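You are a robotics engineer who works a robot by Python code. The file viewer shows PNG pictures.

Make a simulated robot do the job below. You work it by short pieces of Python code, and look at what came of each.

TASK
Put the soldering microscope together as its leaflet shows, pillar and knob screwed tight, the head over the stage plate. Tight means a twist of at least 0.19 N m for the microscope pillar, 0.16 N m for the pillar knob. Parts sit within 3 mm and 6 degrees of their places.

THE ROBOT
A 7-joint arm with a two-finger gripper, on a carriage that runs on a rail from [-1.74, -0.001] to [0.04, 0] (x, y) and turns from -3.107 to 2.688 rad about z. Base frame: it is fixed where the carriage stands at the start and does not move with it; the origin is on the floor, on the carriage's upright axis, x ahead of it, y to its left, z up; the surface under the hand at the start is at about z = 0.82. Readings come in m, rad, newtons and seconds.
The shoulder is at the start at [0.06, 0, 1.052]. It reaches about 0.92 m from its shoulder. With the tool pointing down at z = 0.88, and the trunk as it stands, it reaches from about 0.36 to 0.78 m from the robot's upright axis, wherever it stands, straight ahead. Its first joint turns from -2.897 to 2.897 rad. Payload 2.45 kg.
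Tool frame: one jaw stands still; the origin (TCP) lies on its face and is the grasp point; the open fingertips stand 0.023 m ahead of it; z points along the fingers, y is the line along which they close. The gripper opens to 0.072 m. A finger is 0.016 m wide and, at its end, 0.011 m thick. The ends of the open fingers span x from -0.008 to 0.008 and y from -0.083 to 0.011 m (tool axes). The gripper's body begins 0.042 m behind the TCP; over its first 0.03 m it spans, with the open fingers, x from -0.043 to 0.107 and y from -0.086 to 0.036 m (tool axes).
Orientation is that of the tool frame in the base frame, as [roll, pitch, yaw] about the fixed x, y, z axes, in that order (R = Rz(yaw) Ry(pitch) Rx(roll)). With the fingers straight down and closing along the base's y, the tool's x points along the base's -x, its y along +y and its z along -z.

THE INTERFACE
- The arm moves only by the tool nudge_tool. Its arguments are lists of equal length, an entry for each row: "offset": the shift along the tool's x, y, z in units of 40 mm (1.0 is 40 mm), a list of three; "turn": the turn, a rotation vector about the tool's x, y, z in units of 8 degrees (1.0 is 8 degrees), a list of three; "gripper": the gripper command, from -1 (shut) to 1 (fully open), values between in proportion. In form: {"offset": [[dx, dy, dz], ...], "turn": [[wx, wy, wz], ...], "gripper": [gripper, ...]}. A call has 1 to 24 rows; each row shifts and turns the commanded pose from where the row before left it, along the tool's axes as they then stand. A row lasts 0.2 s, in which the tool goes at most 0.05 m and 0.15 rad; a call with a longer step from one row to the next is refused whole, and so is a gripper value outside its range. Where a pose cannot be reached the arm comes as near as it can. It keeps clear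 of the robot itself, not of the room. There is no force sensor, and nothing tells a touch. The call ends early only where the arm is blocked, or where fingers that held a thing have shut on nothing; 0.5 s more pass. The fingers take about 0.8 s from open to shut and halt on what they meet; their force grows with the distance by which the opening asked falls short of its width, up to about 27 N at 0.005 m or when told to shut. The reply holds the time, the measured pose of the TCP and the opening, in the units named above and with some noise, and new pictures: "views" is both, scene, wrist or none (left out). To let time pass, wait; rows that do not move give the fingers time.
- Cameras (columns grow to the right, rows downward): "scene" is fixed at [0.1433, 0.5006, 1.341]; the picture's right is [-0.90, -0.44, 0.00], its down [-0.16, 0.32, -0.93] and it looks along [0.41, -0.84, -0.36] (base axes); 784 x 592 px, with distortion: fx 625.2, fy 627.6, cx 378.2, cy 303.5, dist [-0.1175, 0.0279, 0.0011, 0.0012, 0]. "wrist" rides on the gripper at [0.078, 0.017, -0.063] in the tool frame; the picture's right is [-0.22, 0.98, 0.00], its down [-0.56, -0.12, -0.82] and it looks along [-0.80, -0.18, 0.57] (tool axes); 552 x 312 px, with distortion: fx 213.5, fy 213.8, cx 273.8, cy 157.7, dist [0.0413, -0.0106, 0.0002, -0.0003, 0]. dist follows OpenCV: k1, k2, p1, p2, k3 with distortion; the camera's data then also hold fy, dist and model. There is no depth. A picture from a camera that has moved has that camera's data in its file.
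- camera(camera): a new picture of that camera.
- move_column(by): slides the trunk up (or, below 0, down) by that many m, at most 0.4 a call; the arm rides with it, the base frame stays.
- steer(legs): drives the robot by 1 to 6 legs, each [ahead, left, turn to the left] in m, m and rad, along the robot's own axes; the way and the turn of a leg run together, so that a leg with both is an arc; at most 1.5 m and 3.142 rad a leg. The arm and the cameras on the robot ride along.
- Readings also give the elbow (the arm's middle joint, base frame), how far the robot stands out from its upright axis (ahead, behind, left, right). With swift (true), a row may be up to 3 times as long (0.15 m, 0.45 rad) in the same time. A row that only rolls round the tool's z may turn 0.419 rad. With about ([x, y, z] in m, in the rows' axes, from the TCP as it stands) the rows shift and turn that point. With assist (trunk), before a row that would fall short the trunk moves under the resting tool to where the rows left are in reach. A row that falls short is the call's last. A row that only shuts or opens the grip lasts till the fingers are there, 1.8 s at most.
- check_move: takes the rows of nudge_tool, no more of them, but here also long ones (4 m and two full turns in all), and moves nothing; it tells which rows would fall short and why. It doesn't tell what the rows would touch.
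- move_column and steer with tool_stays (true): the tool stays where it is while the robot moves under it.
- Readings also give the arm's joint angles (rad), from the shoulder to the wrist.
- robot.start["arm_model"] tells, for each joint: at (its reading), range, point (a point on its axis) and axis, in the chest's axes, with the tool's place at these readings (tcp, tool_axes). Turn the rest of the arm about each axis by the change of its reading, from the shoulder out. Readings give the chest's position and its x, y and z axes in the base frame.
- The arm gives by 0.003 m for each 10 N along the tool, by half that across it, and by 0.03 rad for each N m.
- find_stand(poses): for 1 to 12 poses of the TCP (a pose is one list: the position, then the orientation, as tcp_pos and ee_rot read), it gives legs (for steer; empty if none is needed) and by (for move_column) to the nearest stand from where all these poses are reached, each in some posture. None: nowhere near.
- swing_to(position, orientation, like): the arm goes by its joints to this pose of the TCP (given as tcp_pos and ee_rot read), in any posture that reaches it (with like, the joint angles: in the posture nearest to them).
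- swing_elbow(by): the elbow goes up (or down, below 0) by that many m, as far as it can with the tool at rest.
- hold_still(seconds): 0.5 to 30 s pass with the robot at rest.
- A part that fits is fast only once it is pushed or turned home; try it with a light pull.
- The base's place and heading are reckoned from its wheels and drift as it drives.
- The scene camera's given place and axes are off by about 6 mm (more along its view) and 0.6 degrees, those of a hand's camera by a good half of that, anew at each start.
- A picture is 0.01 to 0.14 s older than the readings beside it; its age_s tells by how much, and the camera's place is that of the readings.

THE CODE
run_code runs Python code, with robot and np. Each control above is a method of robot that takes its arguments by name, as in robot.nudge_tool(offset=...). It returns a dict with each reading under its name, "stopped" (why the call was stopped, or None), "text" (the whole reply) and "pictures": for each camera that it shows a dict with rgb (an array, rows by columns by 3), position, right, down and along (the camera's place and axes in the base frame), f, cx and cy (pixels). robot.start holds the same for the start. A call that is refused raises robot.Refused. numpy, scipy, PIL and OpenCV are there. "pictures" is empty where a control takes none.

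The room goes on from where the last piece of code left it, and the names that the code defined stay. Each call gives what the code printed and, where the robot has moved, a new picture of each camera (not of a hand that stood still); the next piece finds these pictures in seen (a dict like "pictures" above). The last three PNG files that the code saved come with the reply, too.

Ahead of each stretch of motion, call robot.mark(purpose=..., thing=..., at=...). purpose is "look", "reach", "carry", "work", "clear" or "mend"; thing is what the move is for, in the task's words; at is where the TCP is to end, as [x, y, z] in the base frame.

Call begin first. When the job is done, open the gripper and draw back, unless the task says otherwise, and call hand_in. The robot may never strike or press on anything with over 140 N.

Request:
begin()

```text
The code runs in /workdir/runs/start0.
clock: 0.0
tcp_pos: [0.1585, -0.4149, 1.1226]
ee_rot: [-3.141, 0.0, -3.141]
opening: 0.0723
joint angles: [1.681, 0.243, 0.407, 1.888, -0.445, 1.213, -1.562]
elbow: [0.0609, -0.1344, 1.4388]
trunk travel left (down, up): [-0.535, 0.055]
robot x, y, heading: [0.002, 0.0025, 0.003]
stands out: [0.25, 1.95, 0.218, 0.5]
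chest position: [0.0005, -0.0003, 1.0515]
chest axes: [[1.0, 0.0, 0.0], [0.0, 1.0, 0.0], [0.0, 0.0, 1.0]]
at 0 s; pictures: scene, wrist
```

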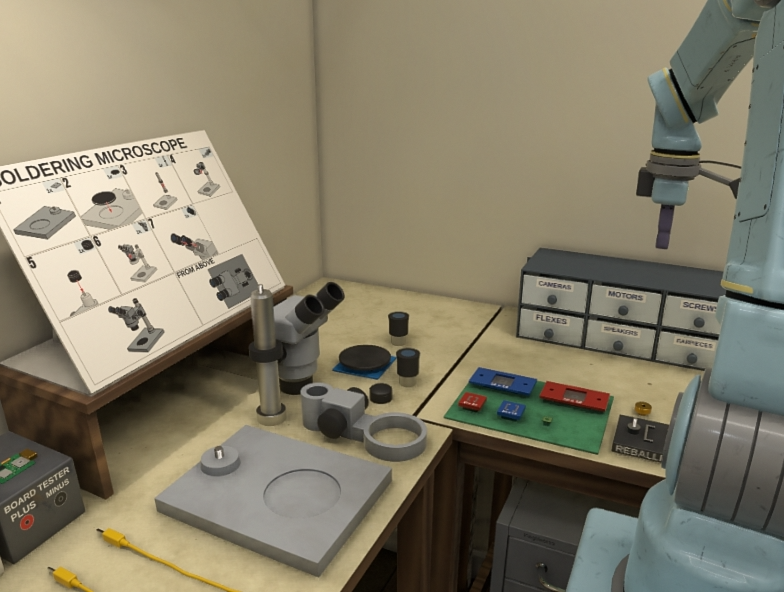

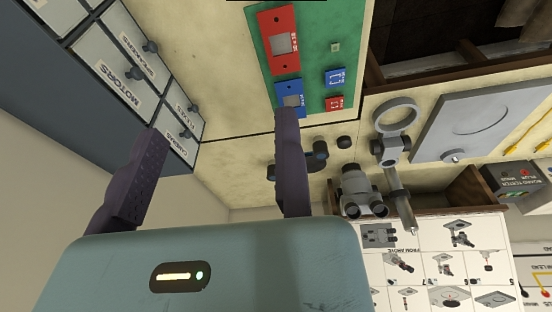

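```python
from PIL import Image
import cv2, json
s=robot.start
print(s.keys()); print(s['arm_model']); 
for k,p in s['pictures'].items(): print(k,{a:b for a,b in p.items() if a!='rgb'})
sc=s['pictures']['scene']['rgb']
def crop(img,box,z,name):
    im=Image.fromarray(img).crop(box); im=im.resize((int(im.width*z),int(im.height*z)),Image.LANCZOS); im.save(name)
crop(sc,(0,120,300,400),4.5,'a.png')
crop(sc,(140,260,460,580),4,'b.png')
crop(s['pictures']['wrist']['rgb'],(280,70,552,312),5,'c.png')
```

```text
dict_keys(['stopped', 'text', 'clock', 'tcp_pos', 'ee_rot', 'opening', 'joint angles', 'elbow', 'trunk travel left (down, up)', 'robot x, y, heading', 'stands out', 'chest position', 'chest axes', 'pictures', 'arm_model'])
{'at': [1.68128, 0.24208, 0.40701, 1.88932, -0.44471, 1.21248, -1.56155], 'range': [[-2.86234, 2.86234], [-1.46608, 2.05949], [-2.56563, 2.56563], [0.03491, 2.56563], [-2.86234, 2.86234], [-2.86234, 2.86234], [-3.00197, 3.00197]], 'point': [[0.06, 0.0, -0.1684], [0.06, 0.0, 0.0], [0.0568, -0.029, 0.1182], [0.0606, -0.1322, 0.3856], [0.0931, -0.2359, 0.3651], [0.1567, -0.4141, 0.252], [0.1567, -0.4141, 0.182]], 'axis': [[0.0, 0.0, -1.0], [0.9939, -0.1103, 0.0], [-0.0264, -0.2382, 0.9709], [0.9551, 0.2807, 0.0948], [0.2885, -0.8084, -0.513], [0.8659, 0.0078, -0.5002], [0.0, -0.0001, -1.0]], 'slides': [False, False, False, False, False, False, False], 'tcp': [0.1567, -0.4141, 0.0704], 'tool_axes': [[-1.0, 0.0001, 0.0], [0.0001, 1.0, -0.0001], [0.0, -0.0001, -1.0]]}
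scene {'position': array([0.1433, 0.5006, 1.341 ]), 'right': array([-0.8981, -0.4399,  0.    ]), 'down': array([-0.157 ,  0.3206, -0.9341]), 'along': array([ 0.4109, -0.8389, -0.357 ]), 'f': 625.2, 'cx': 378.2, 'cy': 303.5, 'fy': 627.6, 'dist': array([-0.1175,  0.0279,  0.0011,  0.0012,  0.    ]), 'model': 'radial', 'age_s': 0.115}
wrist {'position': array([ 0.0801, -0.3943,  1.1847]), 'right': array([ 2.169e-01,  9.762e-01, -7.000e-04]), 'down': array([ 0.5602, -0.124 ,  0.819 ]), 'along': array([ 0.7994, -0.178 , -0.5738]), 'f': 213.5, 'cx': 273.8, 'cy': 157.7, 'fy': 213.8, 'dist': array([ 0.0413, -0.0106,  0.0002, -0.0003,  0.    ]), 'model': 'radial', 'age_s': 0.053}
at 0 s; pictures: a.png, b.png, c.png
```

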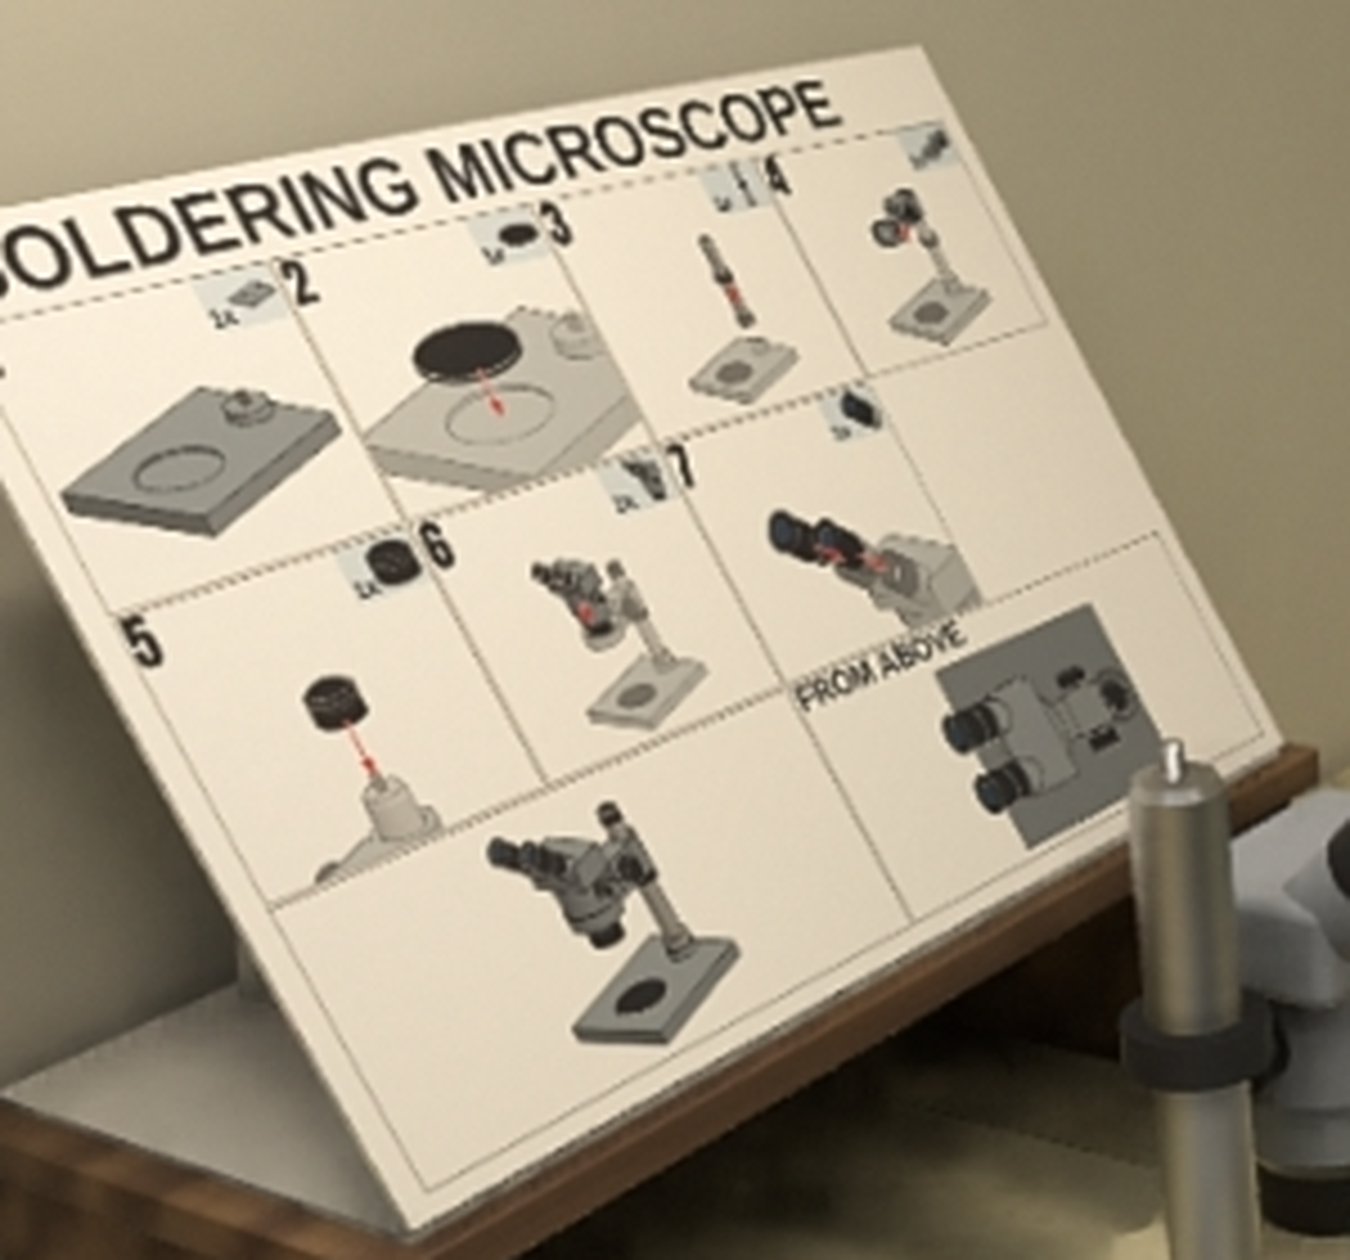

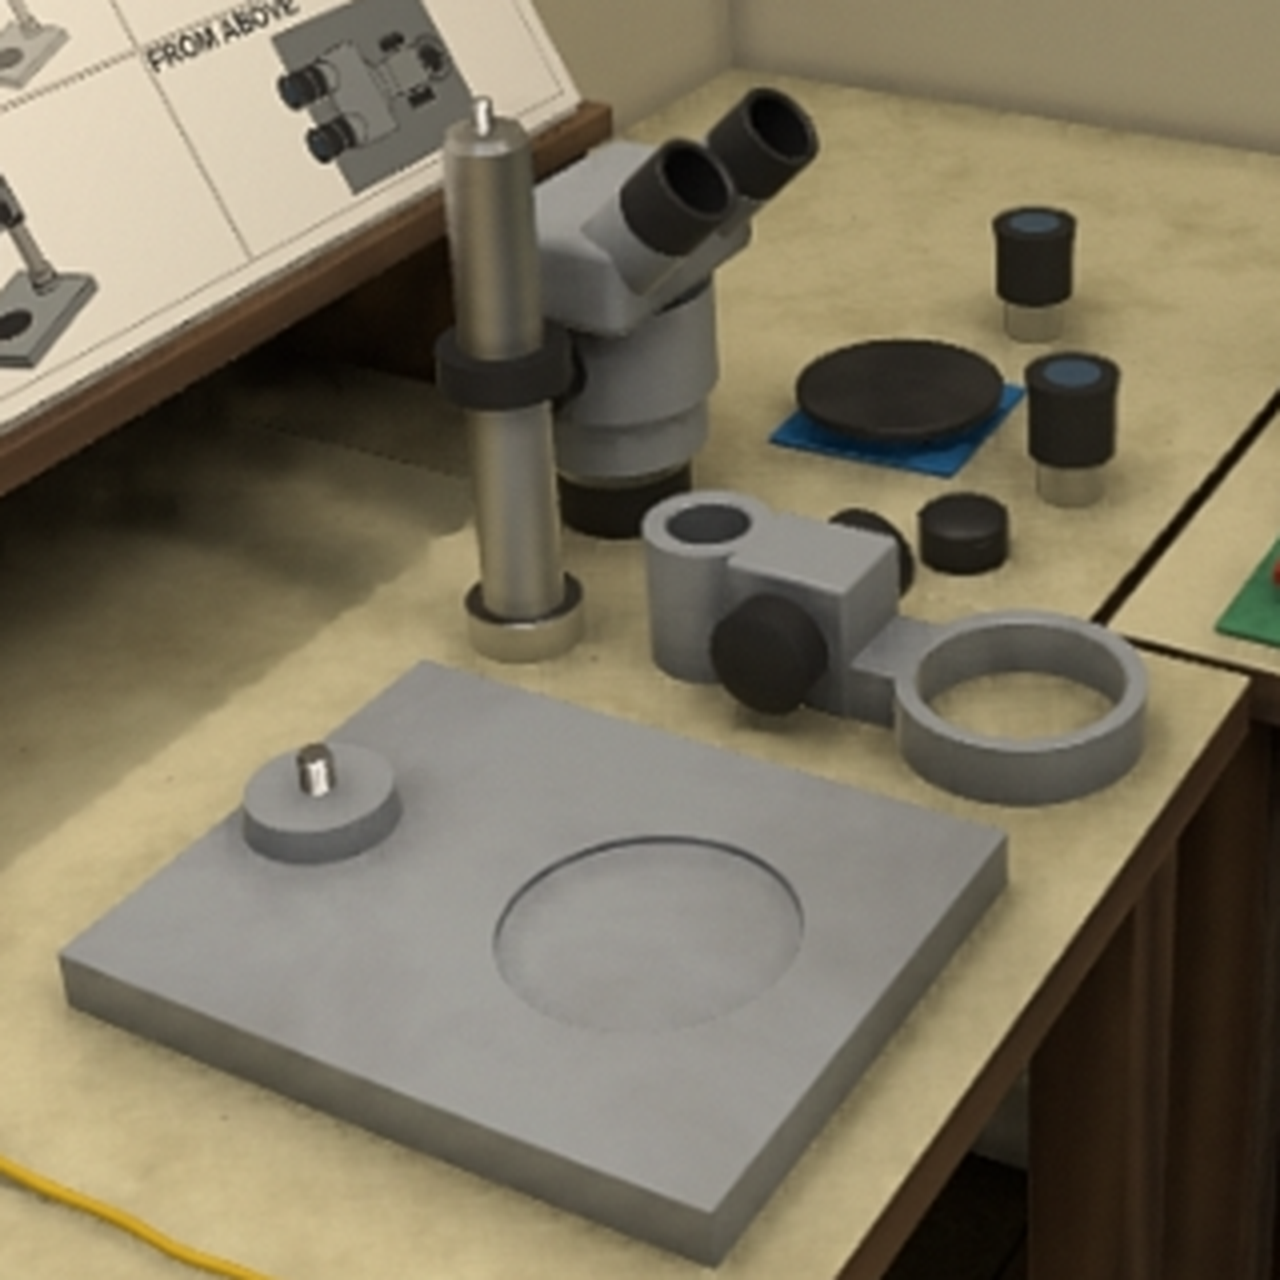

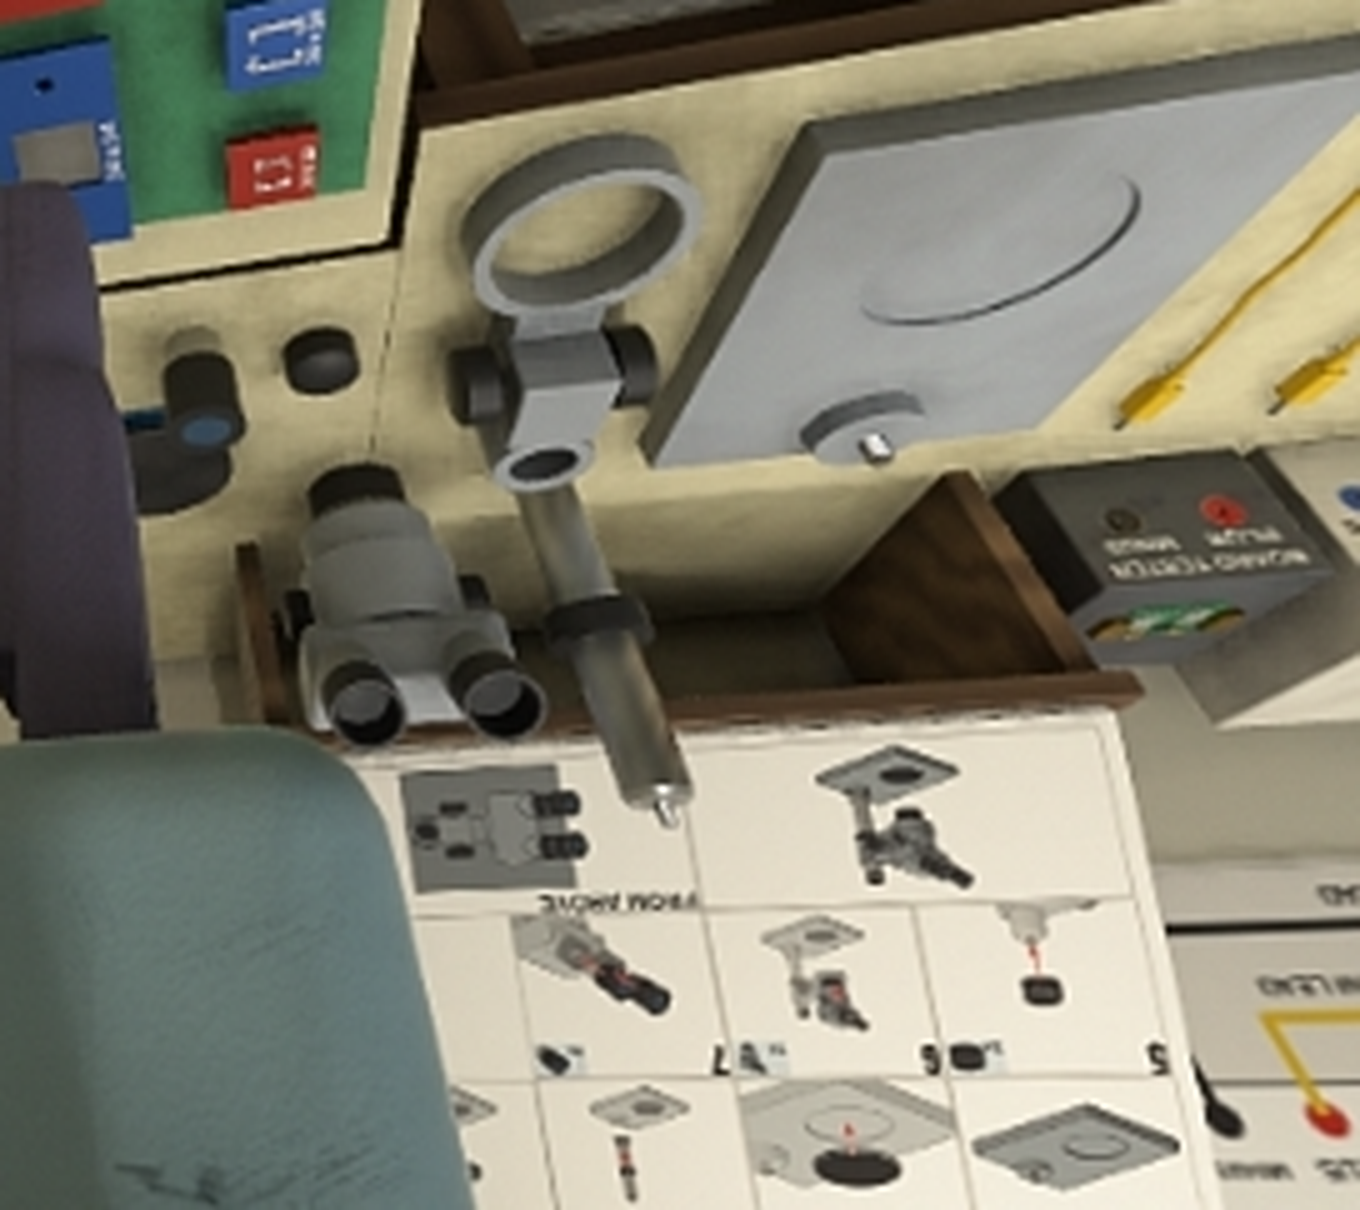

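```python
def grab(cam,n=6):
    ps=[robot.camera(camera=cam)['pictures'][cam] for i in range(n)]
    p=dict(ps[-1]); p['rgb']=np.clip(np.mean([q['rgb'].astype(float) for q in ps],0)+.5,0,255).astype(np.uint8)
    for k in ['position','right','down','along']: p[k]=np.mean([q[k] for q in ps],0)
    return p
r=robot.camera(camera='scene'); print(r['text'])
S0=grab('scene',12); W0=grab('wrist',12)
print(robot.camera(camera='wrist')['text'])
def K(p): return np.array([[p['f'],0,p['cx']],[0,p['fy'],p['cy']],[0,0,1]])
def Rc(p):
    M=np.array([p['right'],p['down'],p['along']]); u,_,v=np.linalg.svd(M); return u@v
def proj(p,X):
    X=np.atleast_2d(np.array(X,float)); Y=(X-p['position'])@Rc(p).T
    x=Y[:,0]/Y[:,2]; y=Y[:,1]/Y[:,2]; k1,k2,p1,p2,k3=p['dist']; r2=x*x+y*y; f=1+k1*r2+k2*r2*r2
    xd=x*f+2*p1*x*y+p2*(r2+2*x*x); yd=y*f+p1*(r2+2*y*y)+2*p2*x*y
    return np.stack([p['f']*xd+p['cx'],p['fy']*yd+p['cy']],1)
def ray(p,uv):
    n=cv2.undistortPointsIter(np.array([[uv]],float),K(p),np.array(p['dist'],float),None,None,(3,100,1e-9))[0,0]
    d=Rc(p).T@np.array([n[0],n[1],1]); return d/np.linalg.norm(d)
def onz(p,uv,z):
    d=ray(p,uv); return p['position']+d*(z-p['position'][2])/d[2]
def tri(*obs):
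    A=np.zeros((3,3));b=np.zeros(3)
    for p,uv in obs:
        d=ray(p,uv);M=np.eye(3)-np.outer(d,d);A+=M;b+=M@p['position']
    X=np.linalg.solve(A,b)
    return X,[np.round(proj(p,X)[0]-uv,1) for p,uv in obs]
from PIL import ImageDraw
def view(p,box,z,name,curves=[],grid=True,gain=1.0,gamma=1.0):
    img=p['rgb']
    if gain!=1 or gamma!=1: img=np.clip(255*(img/255.*gain)**gamma,0,255).astype(np.uint8)
    im=Image.fromarray(img).crop(box); im=im.resize((int(im.width*z),int(im.height*z)),Image.BICUBIC); d=ImageDraw.Draw(im)
    if grid:
        st=10 if z>=5 else 20
        for u in range((box[0]//st+1)*st,box[2],st):
            x=(u+.5-box[0])*z; d.line([x,0,x,8],fill=(255,255,0)); d.text((x-8,9),str(u),fill=(255,0,255))
        for v in range((box[1]//st+1)*st,box[3],st):
            y=(v+.5-box[1])*z; d.line([0,y,8,y],fill=(255,255,0)); d.text((10,y-5),str(v),fill=(255,0,255))
    cols=[(255,0,0),(0,255,0),(0,255,255),(255,0,255),(255,255,0)]
    for i,c in enumerate(curves):
        uv=(proj(p,c)+.5-np.array(box[:2]))*z
        for x,y in uv: d.ellipse([x-1,y-1,x+1,y+1],fill=cols[i%5])
    im.save(name)
np.set_printoptions(precision=4,suppress=True,linewidth=150)
view(S0,(235,270,365,435),8,'a.png')
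view(S0,(290,300,440,470),8,'b.png')
view(W0,(280,80,440,245),8,'c.png')
```

```text
taken
taken
at 0 s; pictures: a.png, b.png, c.png
```

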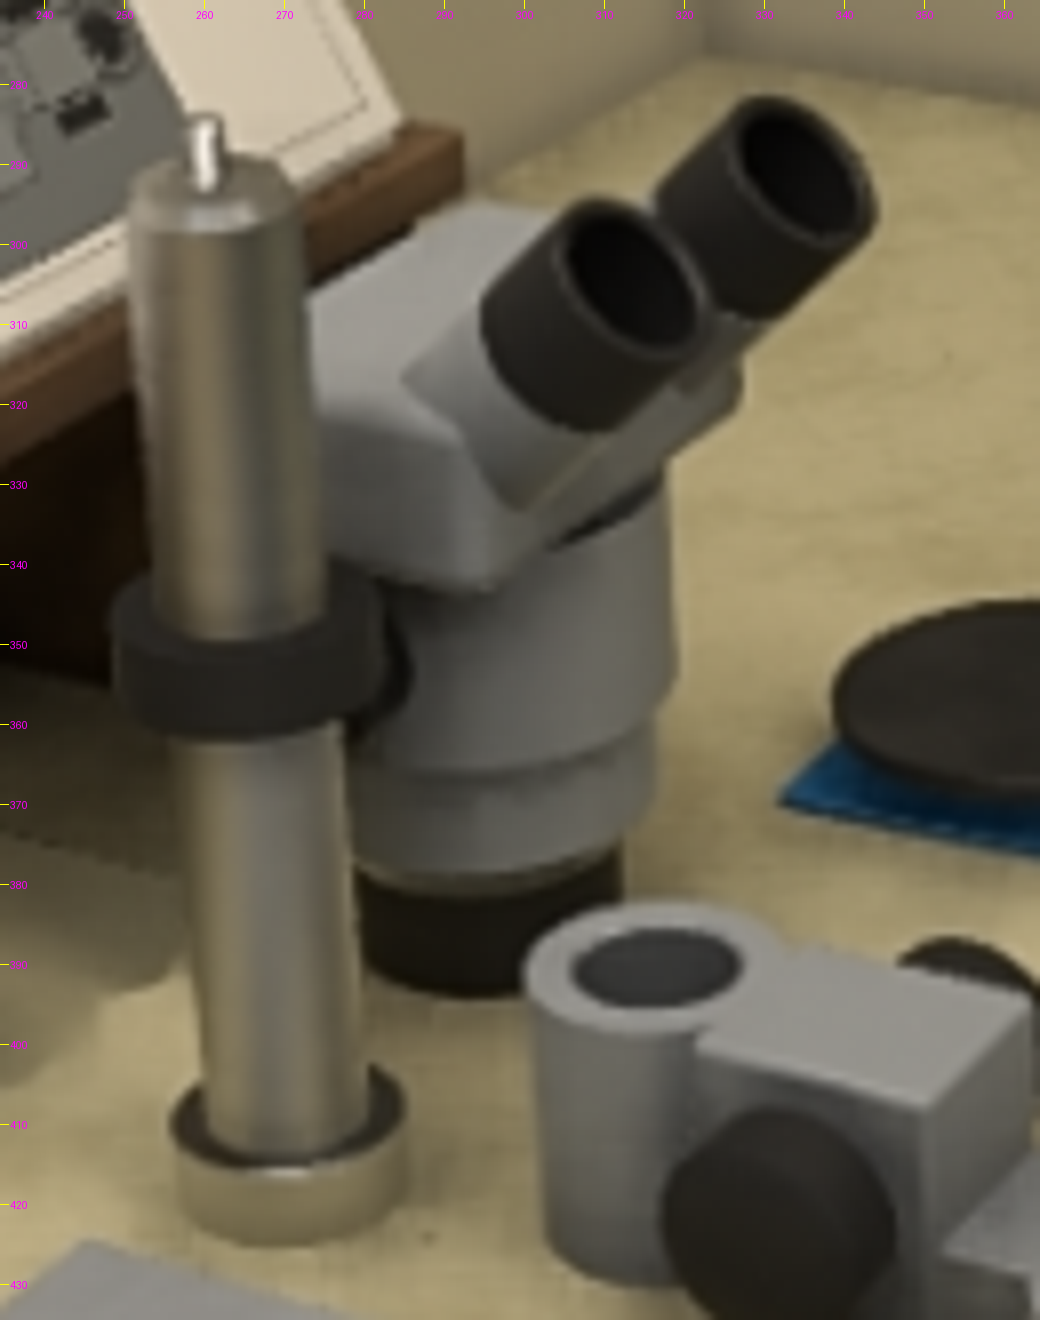

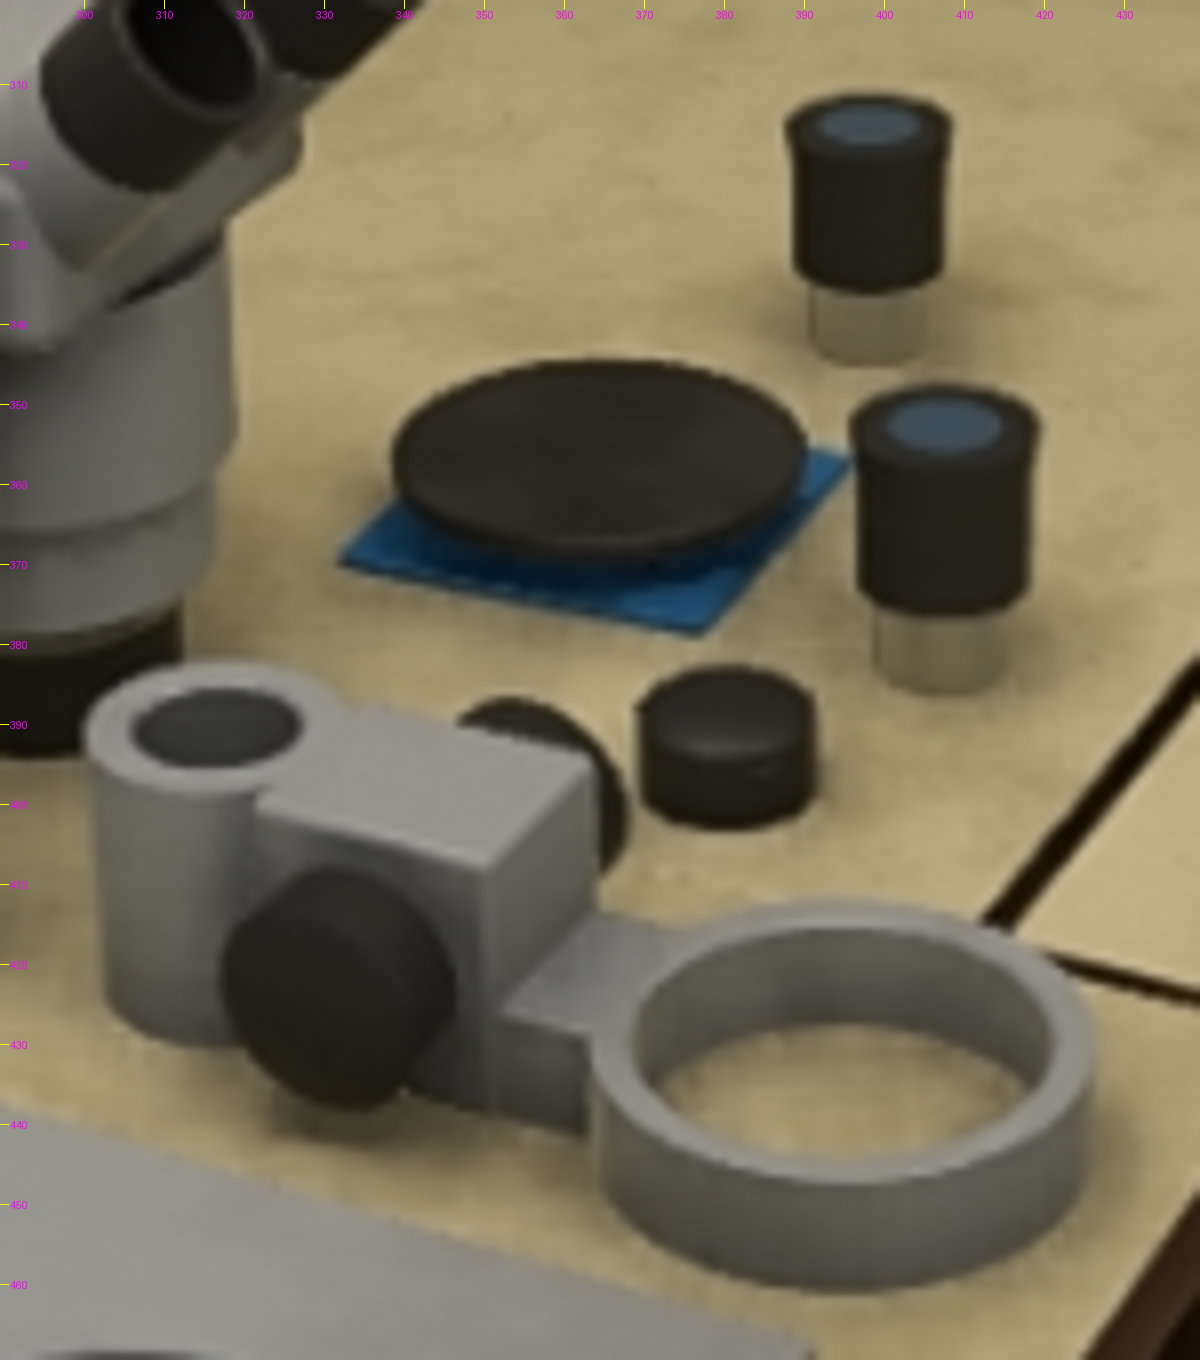

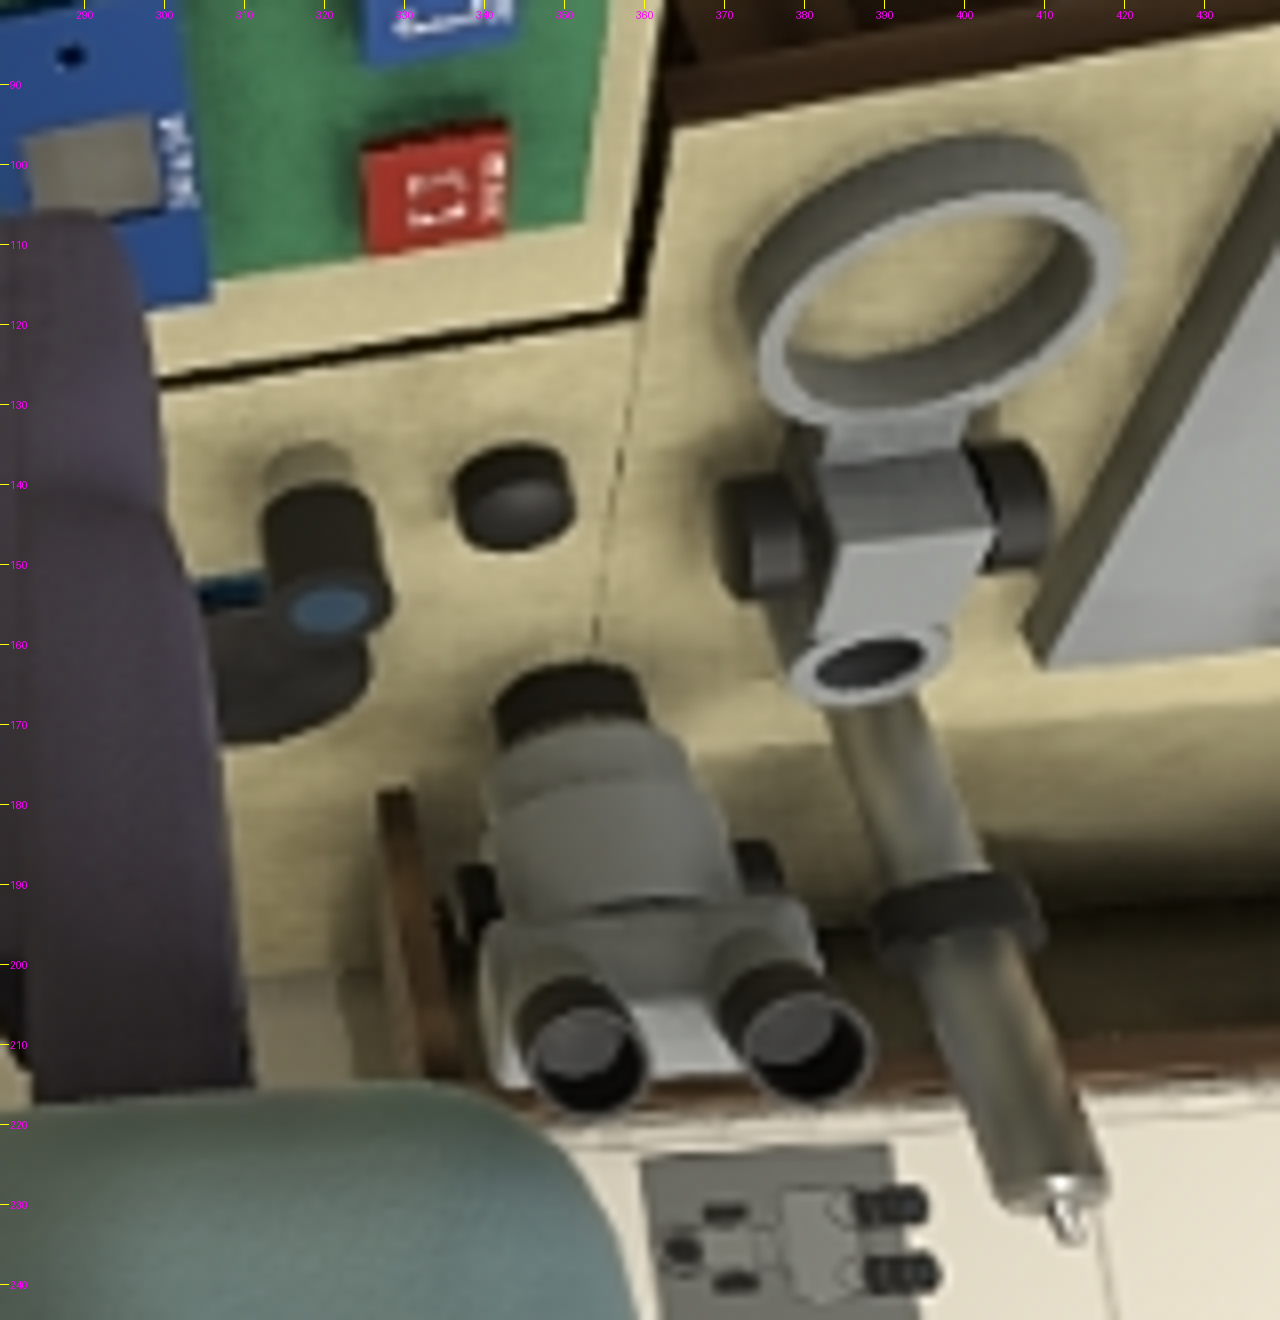

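```python
def px(box,z,x,y): return (box[0]+x/z-.5, box[1]+y/z-.5)
A=lambda x,y:px((235,270),8,x,y); B=lambda x,y:px((290,300),8,x,y); C=lambda x,y:px((280,80),8,x,y)
pts={'pillar stud top':(A(205,120),C(1072,1236)),
'tube L(+y)':(A(632,280),C(808,1048)),
'tube R':(A(800,172),C(587,1058)),
'eye1 top':(B(944,425),C(331,609)),
'knob top':(B(727,710),C(517,515)),
'bore':(B(217,728),C(868,663)),
'ring top':(B(843,1041),C(940,305)),
'blk corner':(B(488,865),C(996,527)),
'blk corner2':(B(594,762),C(838,541)),
'table corner':((451.5,429.5),C(672,128)),
'base c far back':(px((140,260),4,423,661),C(1048,668)),
'base c far front':(px((140,260),4,1006,833),px((280,70),5,828,153)),
'stud top':(px((140,260),4,314,752),px((280,70),5,882,455)),
}
for k,(a,b) in pts.items(): print(k,*tri((S0,a),(W0,b)))
view(S0,(145,410,405,585),5.5,'a.png')
view(W0,(400,65,552,185),9,'b.png')
view(S0,(620,130,740,270),8,'c.png')
```

```text
pillar stud top [ 0.6681 -0.1856  1.0411] [array([0.7, 3.6]), array([0.2, 2.3])]
tube L(+y) [ 0.6212 -0.2534  0.9955] [array([0.8, 2.9]), array([0., 2.])]
tube R [ 0.6201 -0.3163  0.9957] [array([0.9, 3.6]), array([-0. ,  2.5])]
eye1 top [ 0.516  -0.3752  0.8869] [array([0.8, 1.6]), array([-0.1,  1.2])]
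knob top [ 0.5364 -0.3129  0.8453] [array([0.8, 1.5]), array([-0.1,  1.1])]
bore [ 0.5937 -0.2088  0.8788] [array([0.6, 1.4]), array([-0.1,  0.9])]
ring top [ 0.4625 -0.2079  0.848 ] [array([0.6, 0.9]), array([-0.1,  0.7])]
blk corner [ 0.5248 -0.1886  0.8788] [array([0.4, 0.8]), array([-0.1,  0.6])]
blk corner2 [ 0.5242 -0.2301  0.8783] [array([0.7, 1.3]), array([-0.1,  0.9])]
table corner [ 0.4011 -0.2778  0.8272] [array([-0.1, -0.2]), array([ 0. , -0.2])]
base c far back [ 0.6688 -0.1256  0.8438] [array([0.6, 1.4]), array([-0. ,  0.8])]
base c far front [ 0.4326 -0.1277  0.845 ] [array([-0.3, -0.4]), array([ 0.1, -0.3])]
stud top [ 0.6425 -0.0342  0.8662] [array([0.8, 1.7]), array([-0.1,  0.9])]
at 0 s; pictures: a.png, b.png, c.png
```

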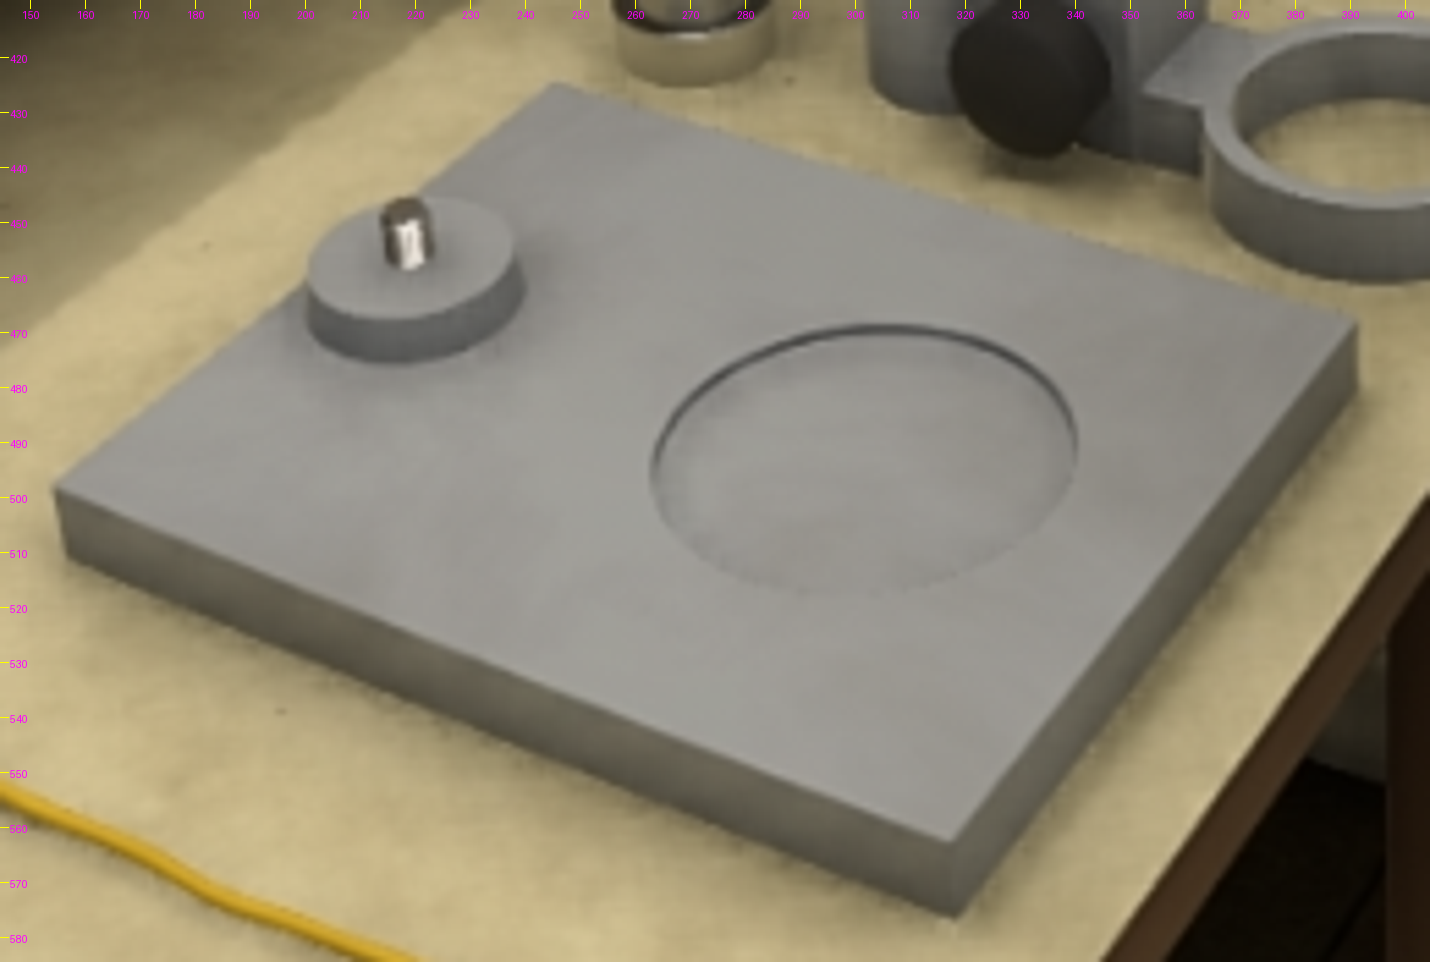

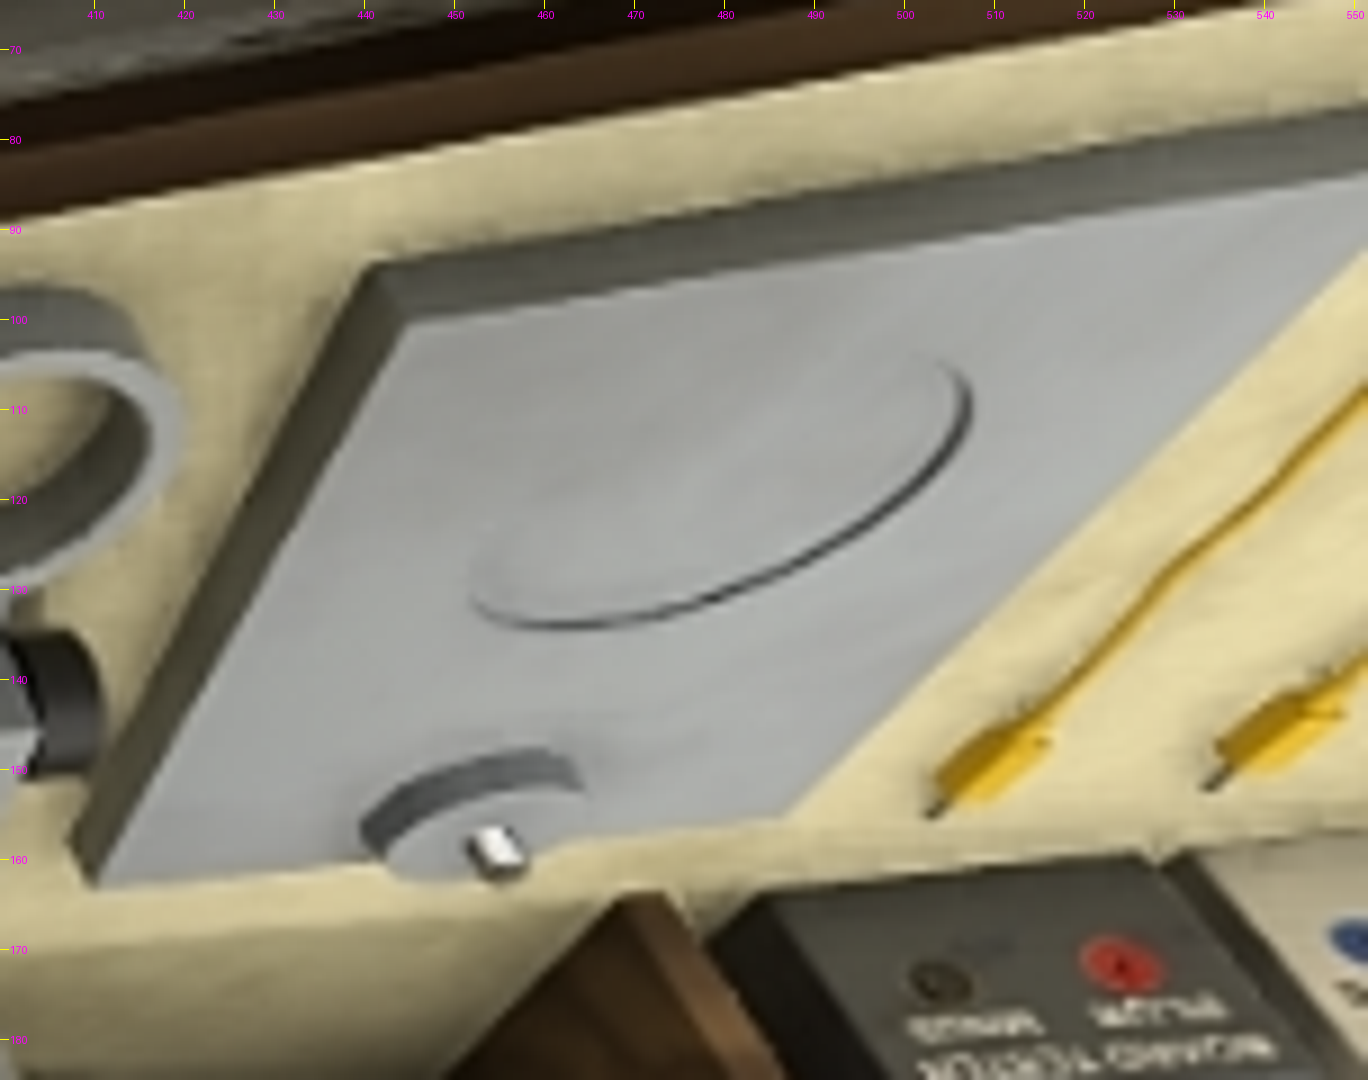

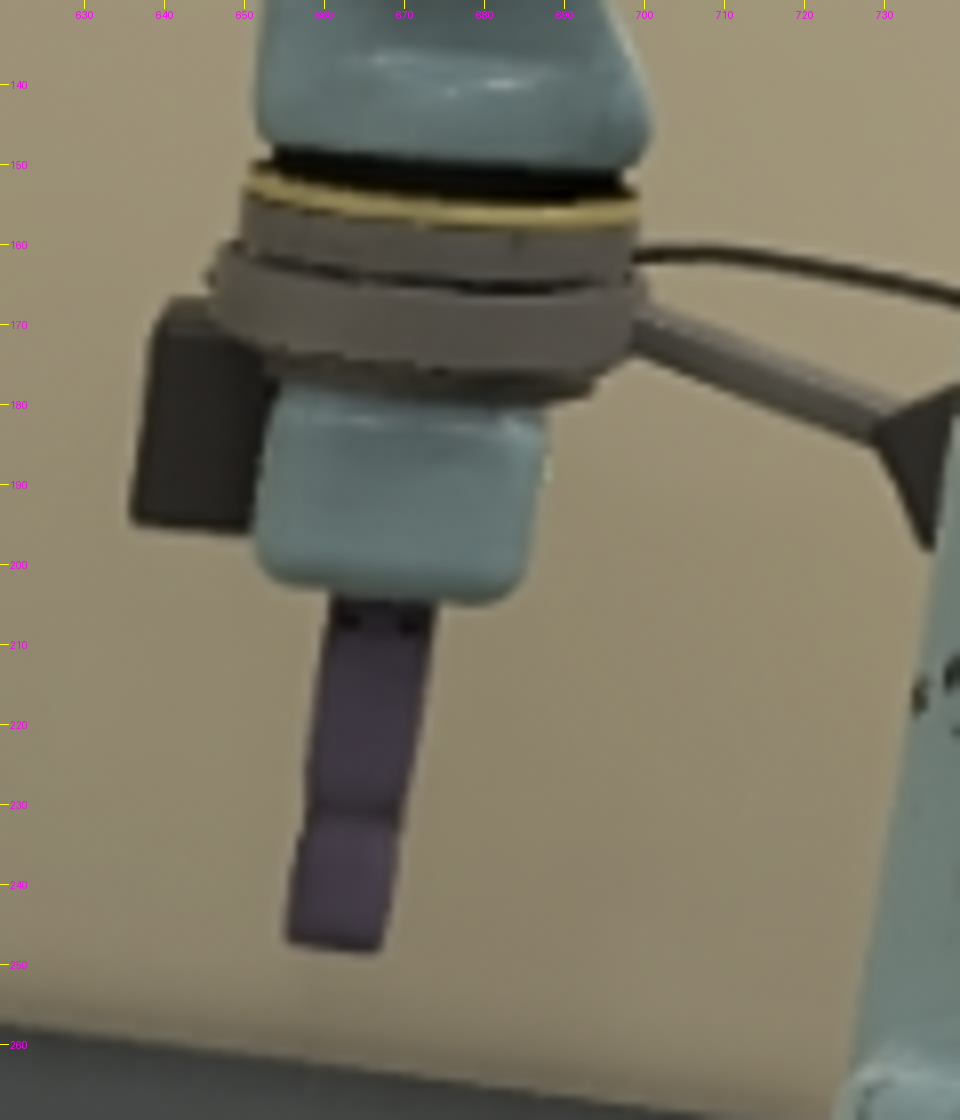

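```python
from scipy.optimize import least_squares
from scipy.spatial.transform import Rotation as Ro
from scipy.ndimage import map_coordinates, gaussian_filter
view(S0,(325,335,405,385),16,'a.png',gamma=0.55)
view(W0,(255,130,335,185),16,'b.png',gamma=0.6)
for uv in [B(338,563),B(703,634),B(855,457)]: print(onz(S0,uv,0.825))
view(S0,(60,150,160,240),12,'c.png')
```

```text
[ 0.6652 -0.3733  0.825 ]
[ 0.5758 -0.3791  0.825 ]
[ 0.5828 -0.475   0.825 ]
at 0 s; pictures: a.png, b.png, c.png
```

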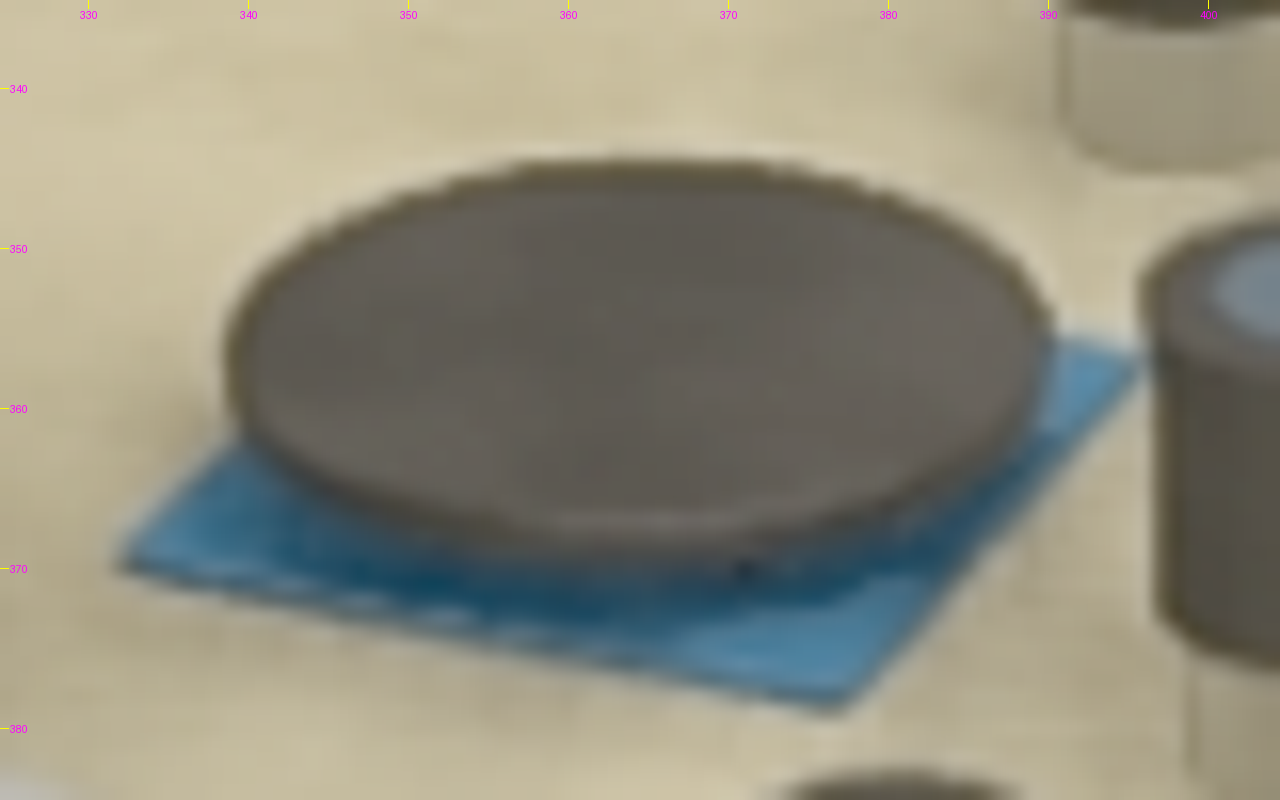

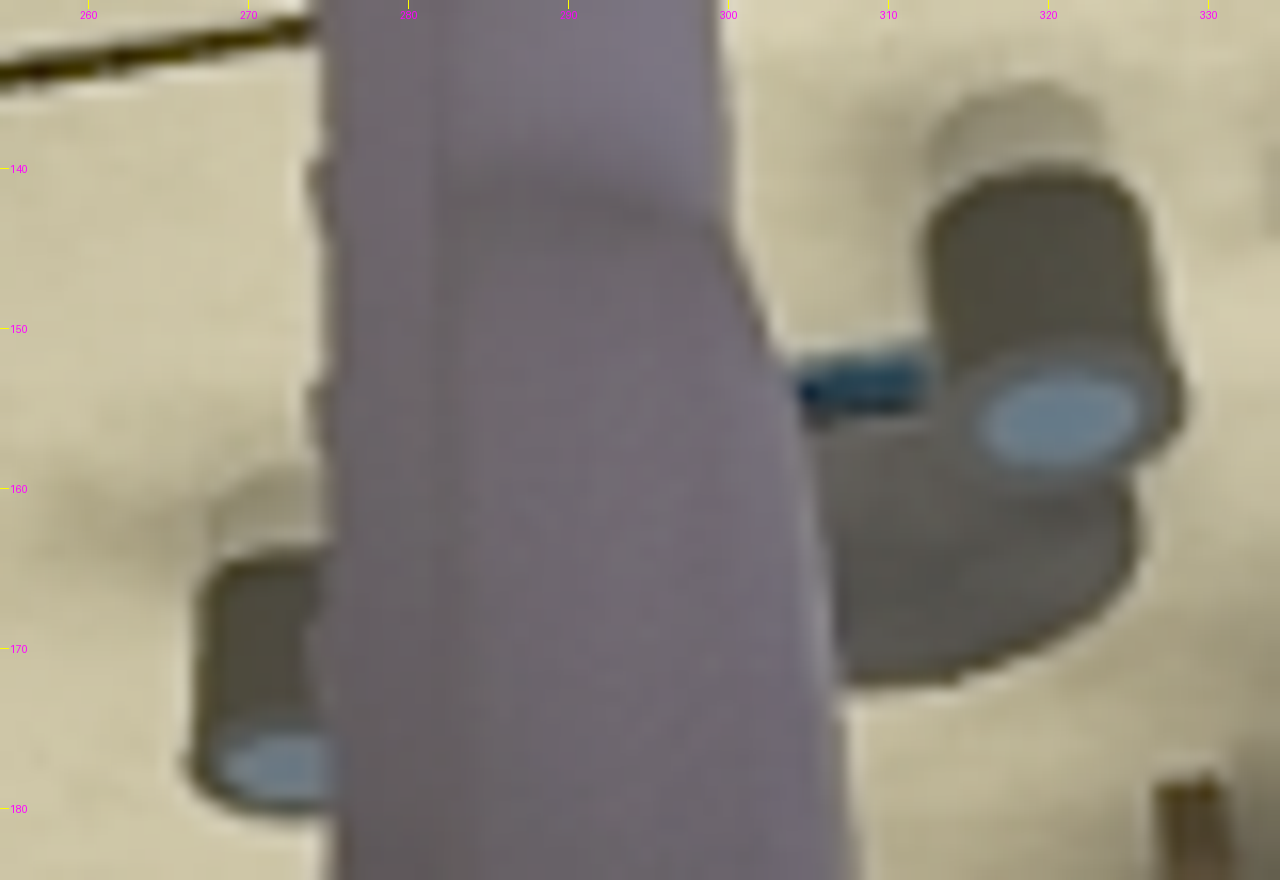

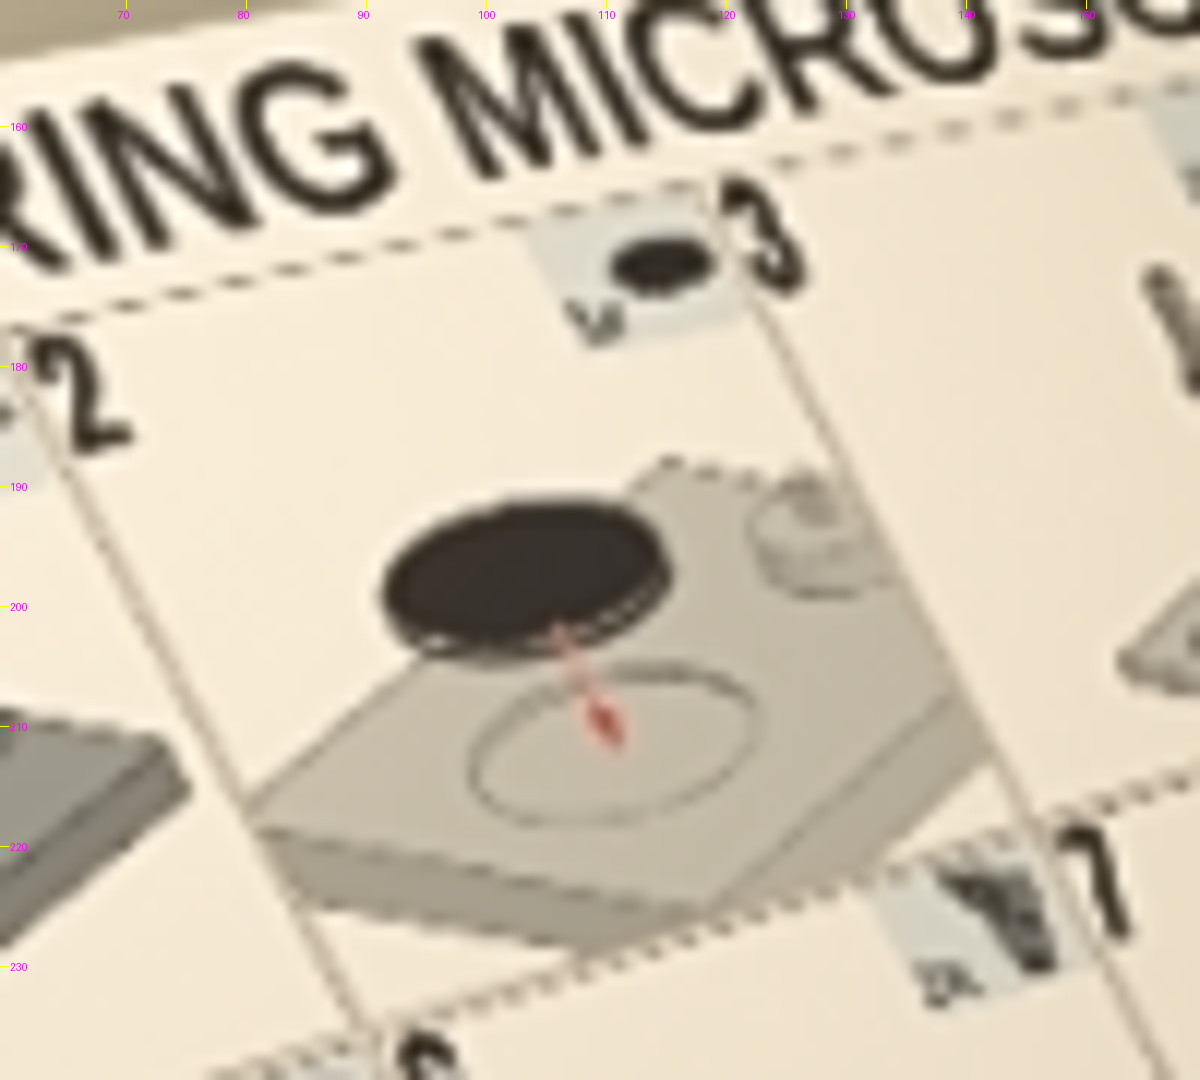

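```python
for i in range(4):
    r=robot.camera(camera='wrist'); p=r['pictures']['wrist']; print(list(r.keys()),p['position'],p['right'],p['along'])
print('eye2',tri((S0,B(869,126)),(W0,(272.7,177.3))))
print('shelf corner near', tri((S0,(88,410)),(W0,px((280,70),5,1140,692))))
print('leaflet corner near', tri((S0,(92,394)),(W0,px((280,70),5,1117,712))))
print('shelf foot', tri((S0,(106,498)),(W0,px((280,70),5,975,473))))
view(W0,(0,0,552,312),2.6,'a.png')
view(S0,(430,240,740,480),4.5,'b.png')
view(W0,(230,0,390,130),8,'c.png')
```

```text
['stopped', 'text', 'taken', 'pictures'] [ 0.0801 -0.3943  1.1847] [ 0.2169  0.9762 -0.0007] [ 0.7994 -0.178  -0.5738]
['stopped', 'text', 'taken', 'pictures'] [ 0.0801 -0.3943  1.1847] [ 0.2169  0.9762 -0.0007] [ 0.7994 -0.178  -0.5738]
['stopped', 'text', 'taken', 'pictures'] [ 0.0801 -0.3943  1.1847] [ 0.2169  0.9762 -0.0007] [ 0.7994 -0.178  -0.5738]
['stopped', 'text', 'taken', 'pictures'] [ 0.0801 -0.3943  1.1847] [ 0.2169  0.9762 -0.0007] [ 0.7994 -0.178  -0.5738]
eye2 (array([ 0.5951, -0.5125,  0.8882]), [array([0.9, 2.5]), array([-0.1,  1.8])])
shelf corner near (array([0.7411, 0.08  , 0.9608]), [array([-0.4, -1.4]), array([-0. , -0.7])])
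leaflet corner near (array([0.7454, 0.0667, 0.972 ]), [array([0.3, 0.9]), array([0. , 0.4])])
shelf foot (array([0.7487, 0.0753, 0.8219]), [array([0. , 0.1]), array([-0.,  0.])])
at 0 s; pictures: a.png, b.png, c.png
```

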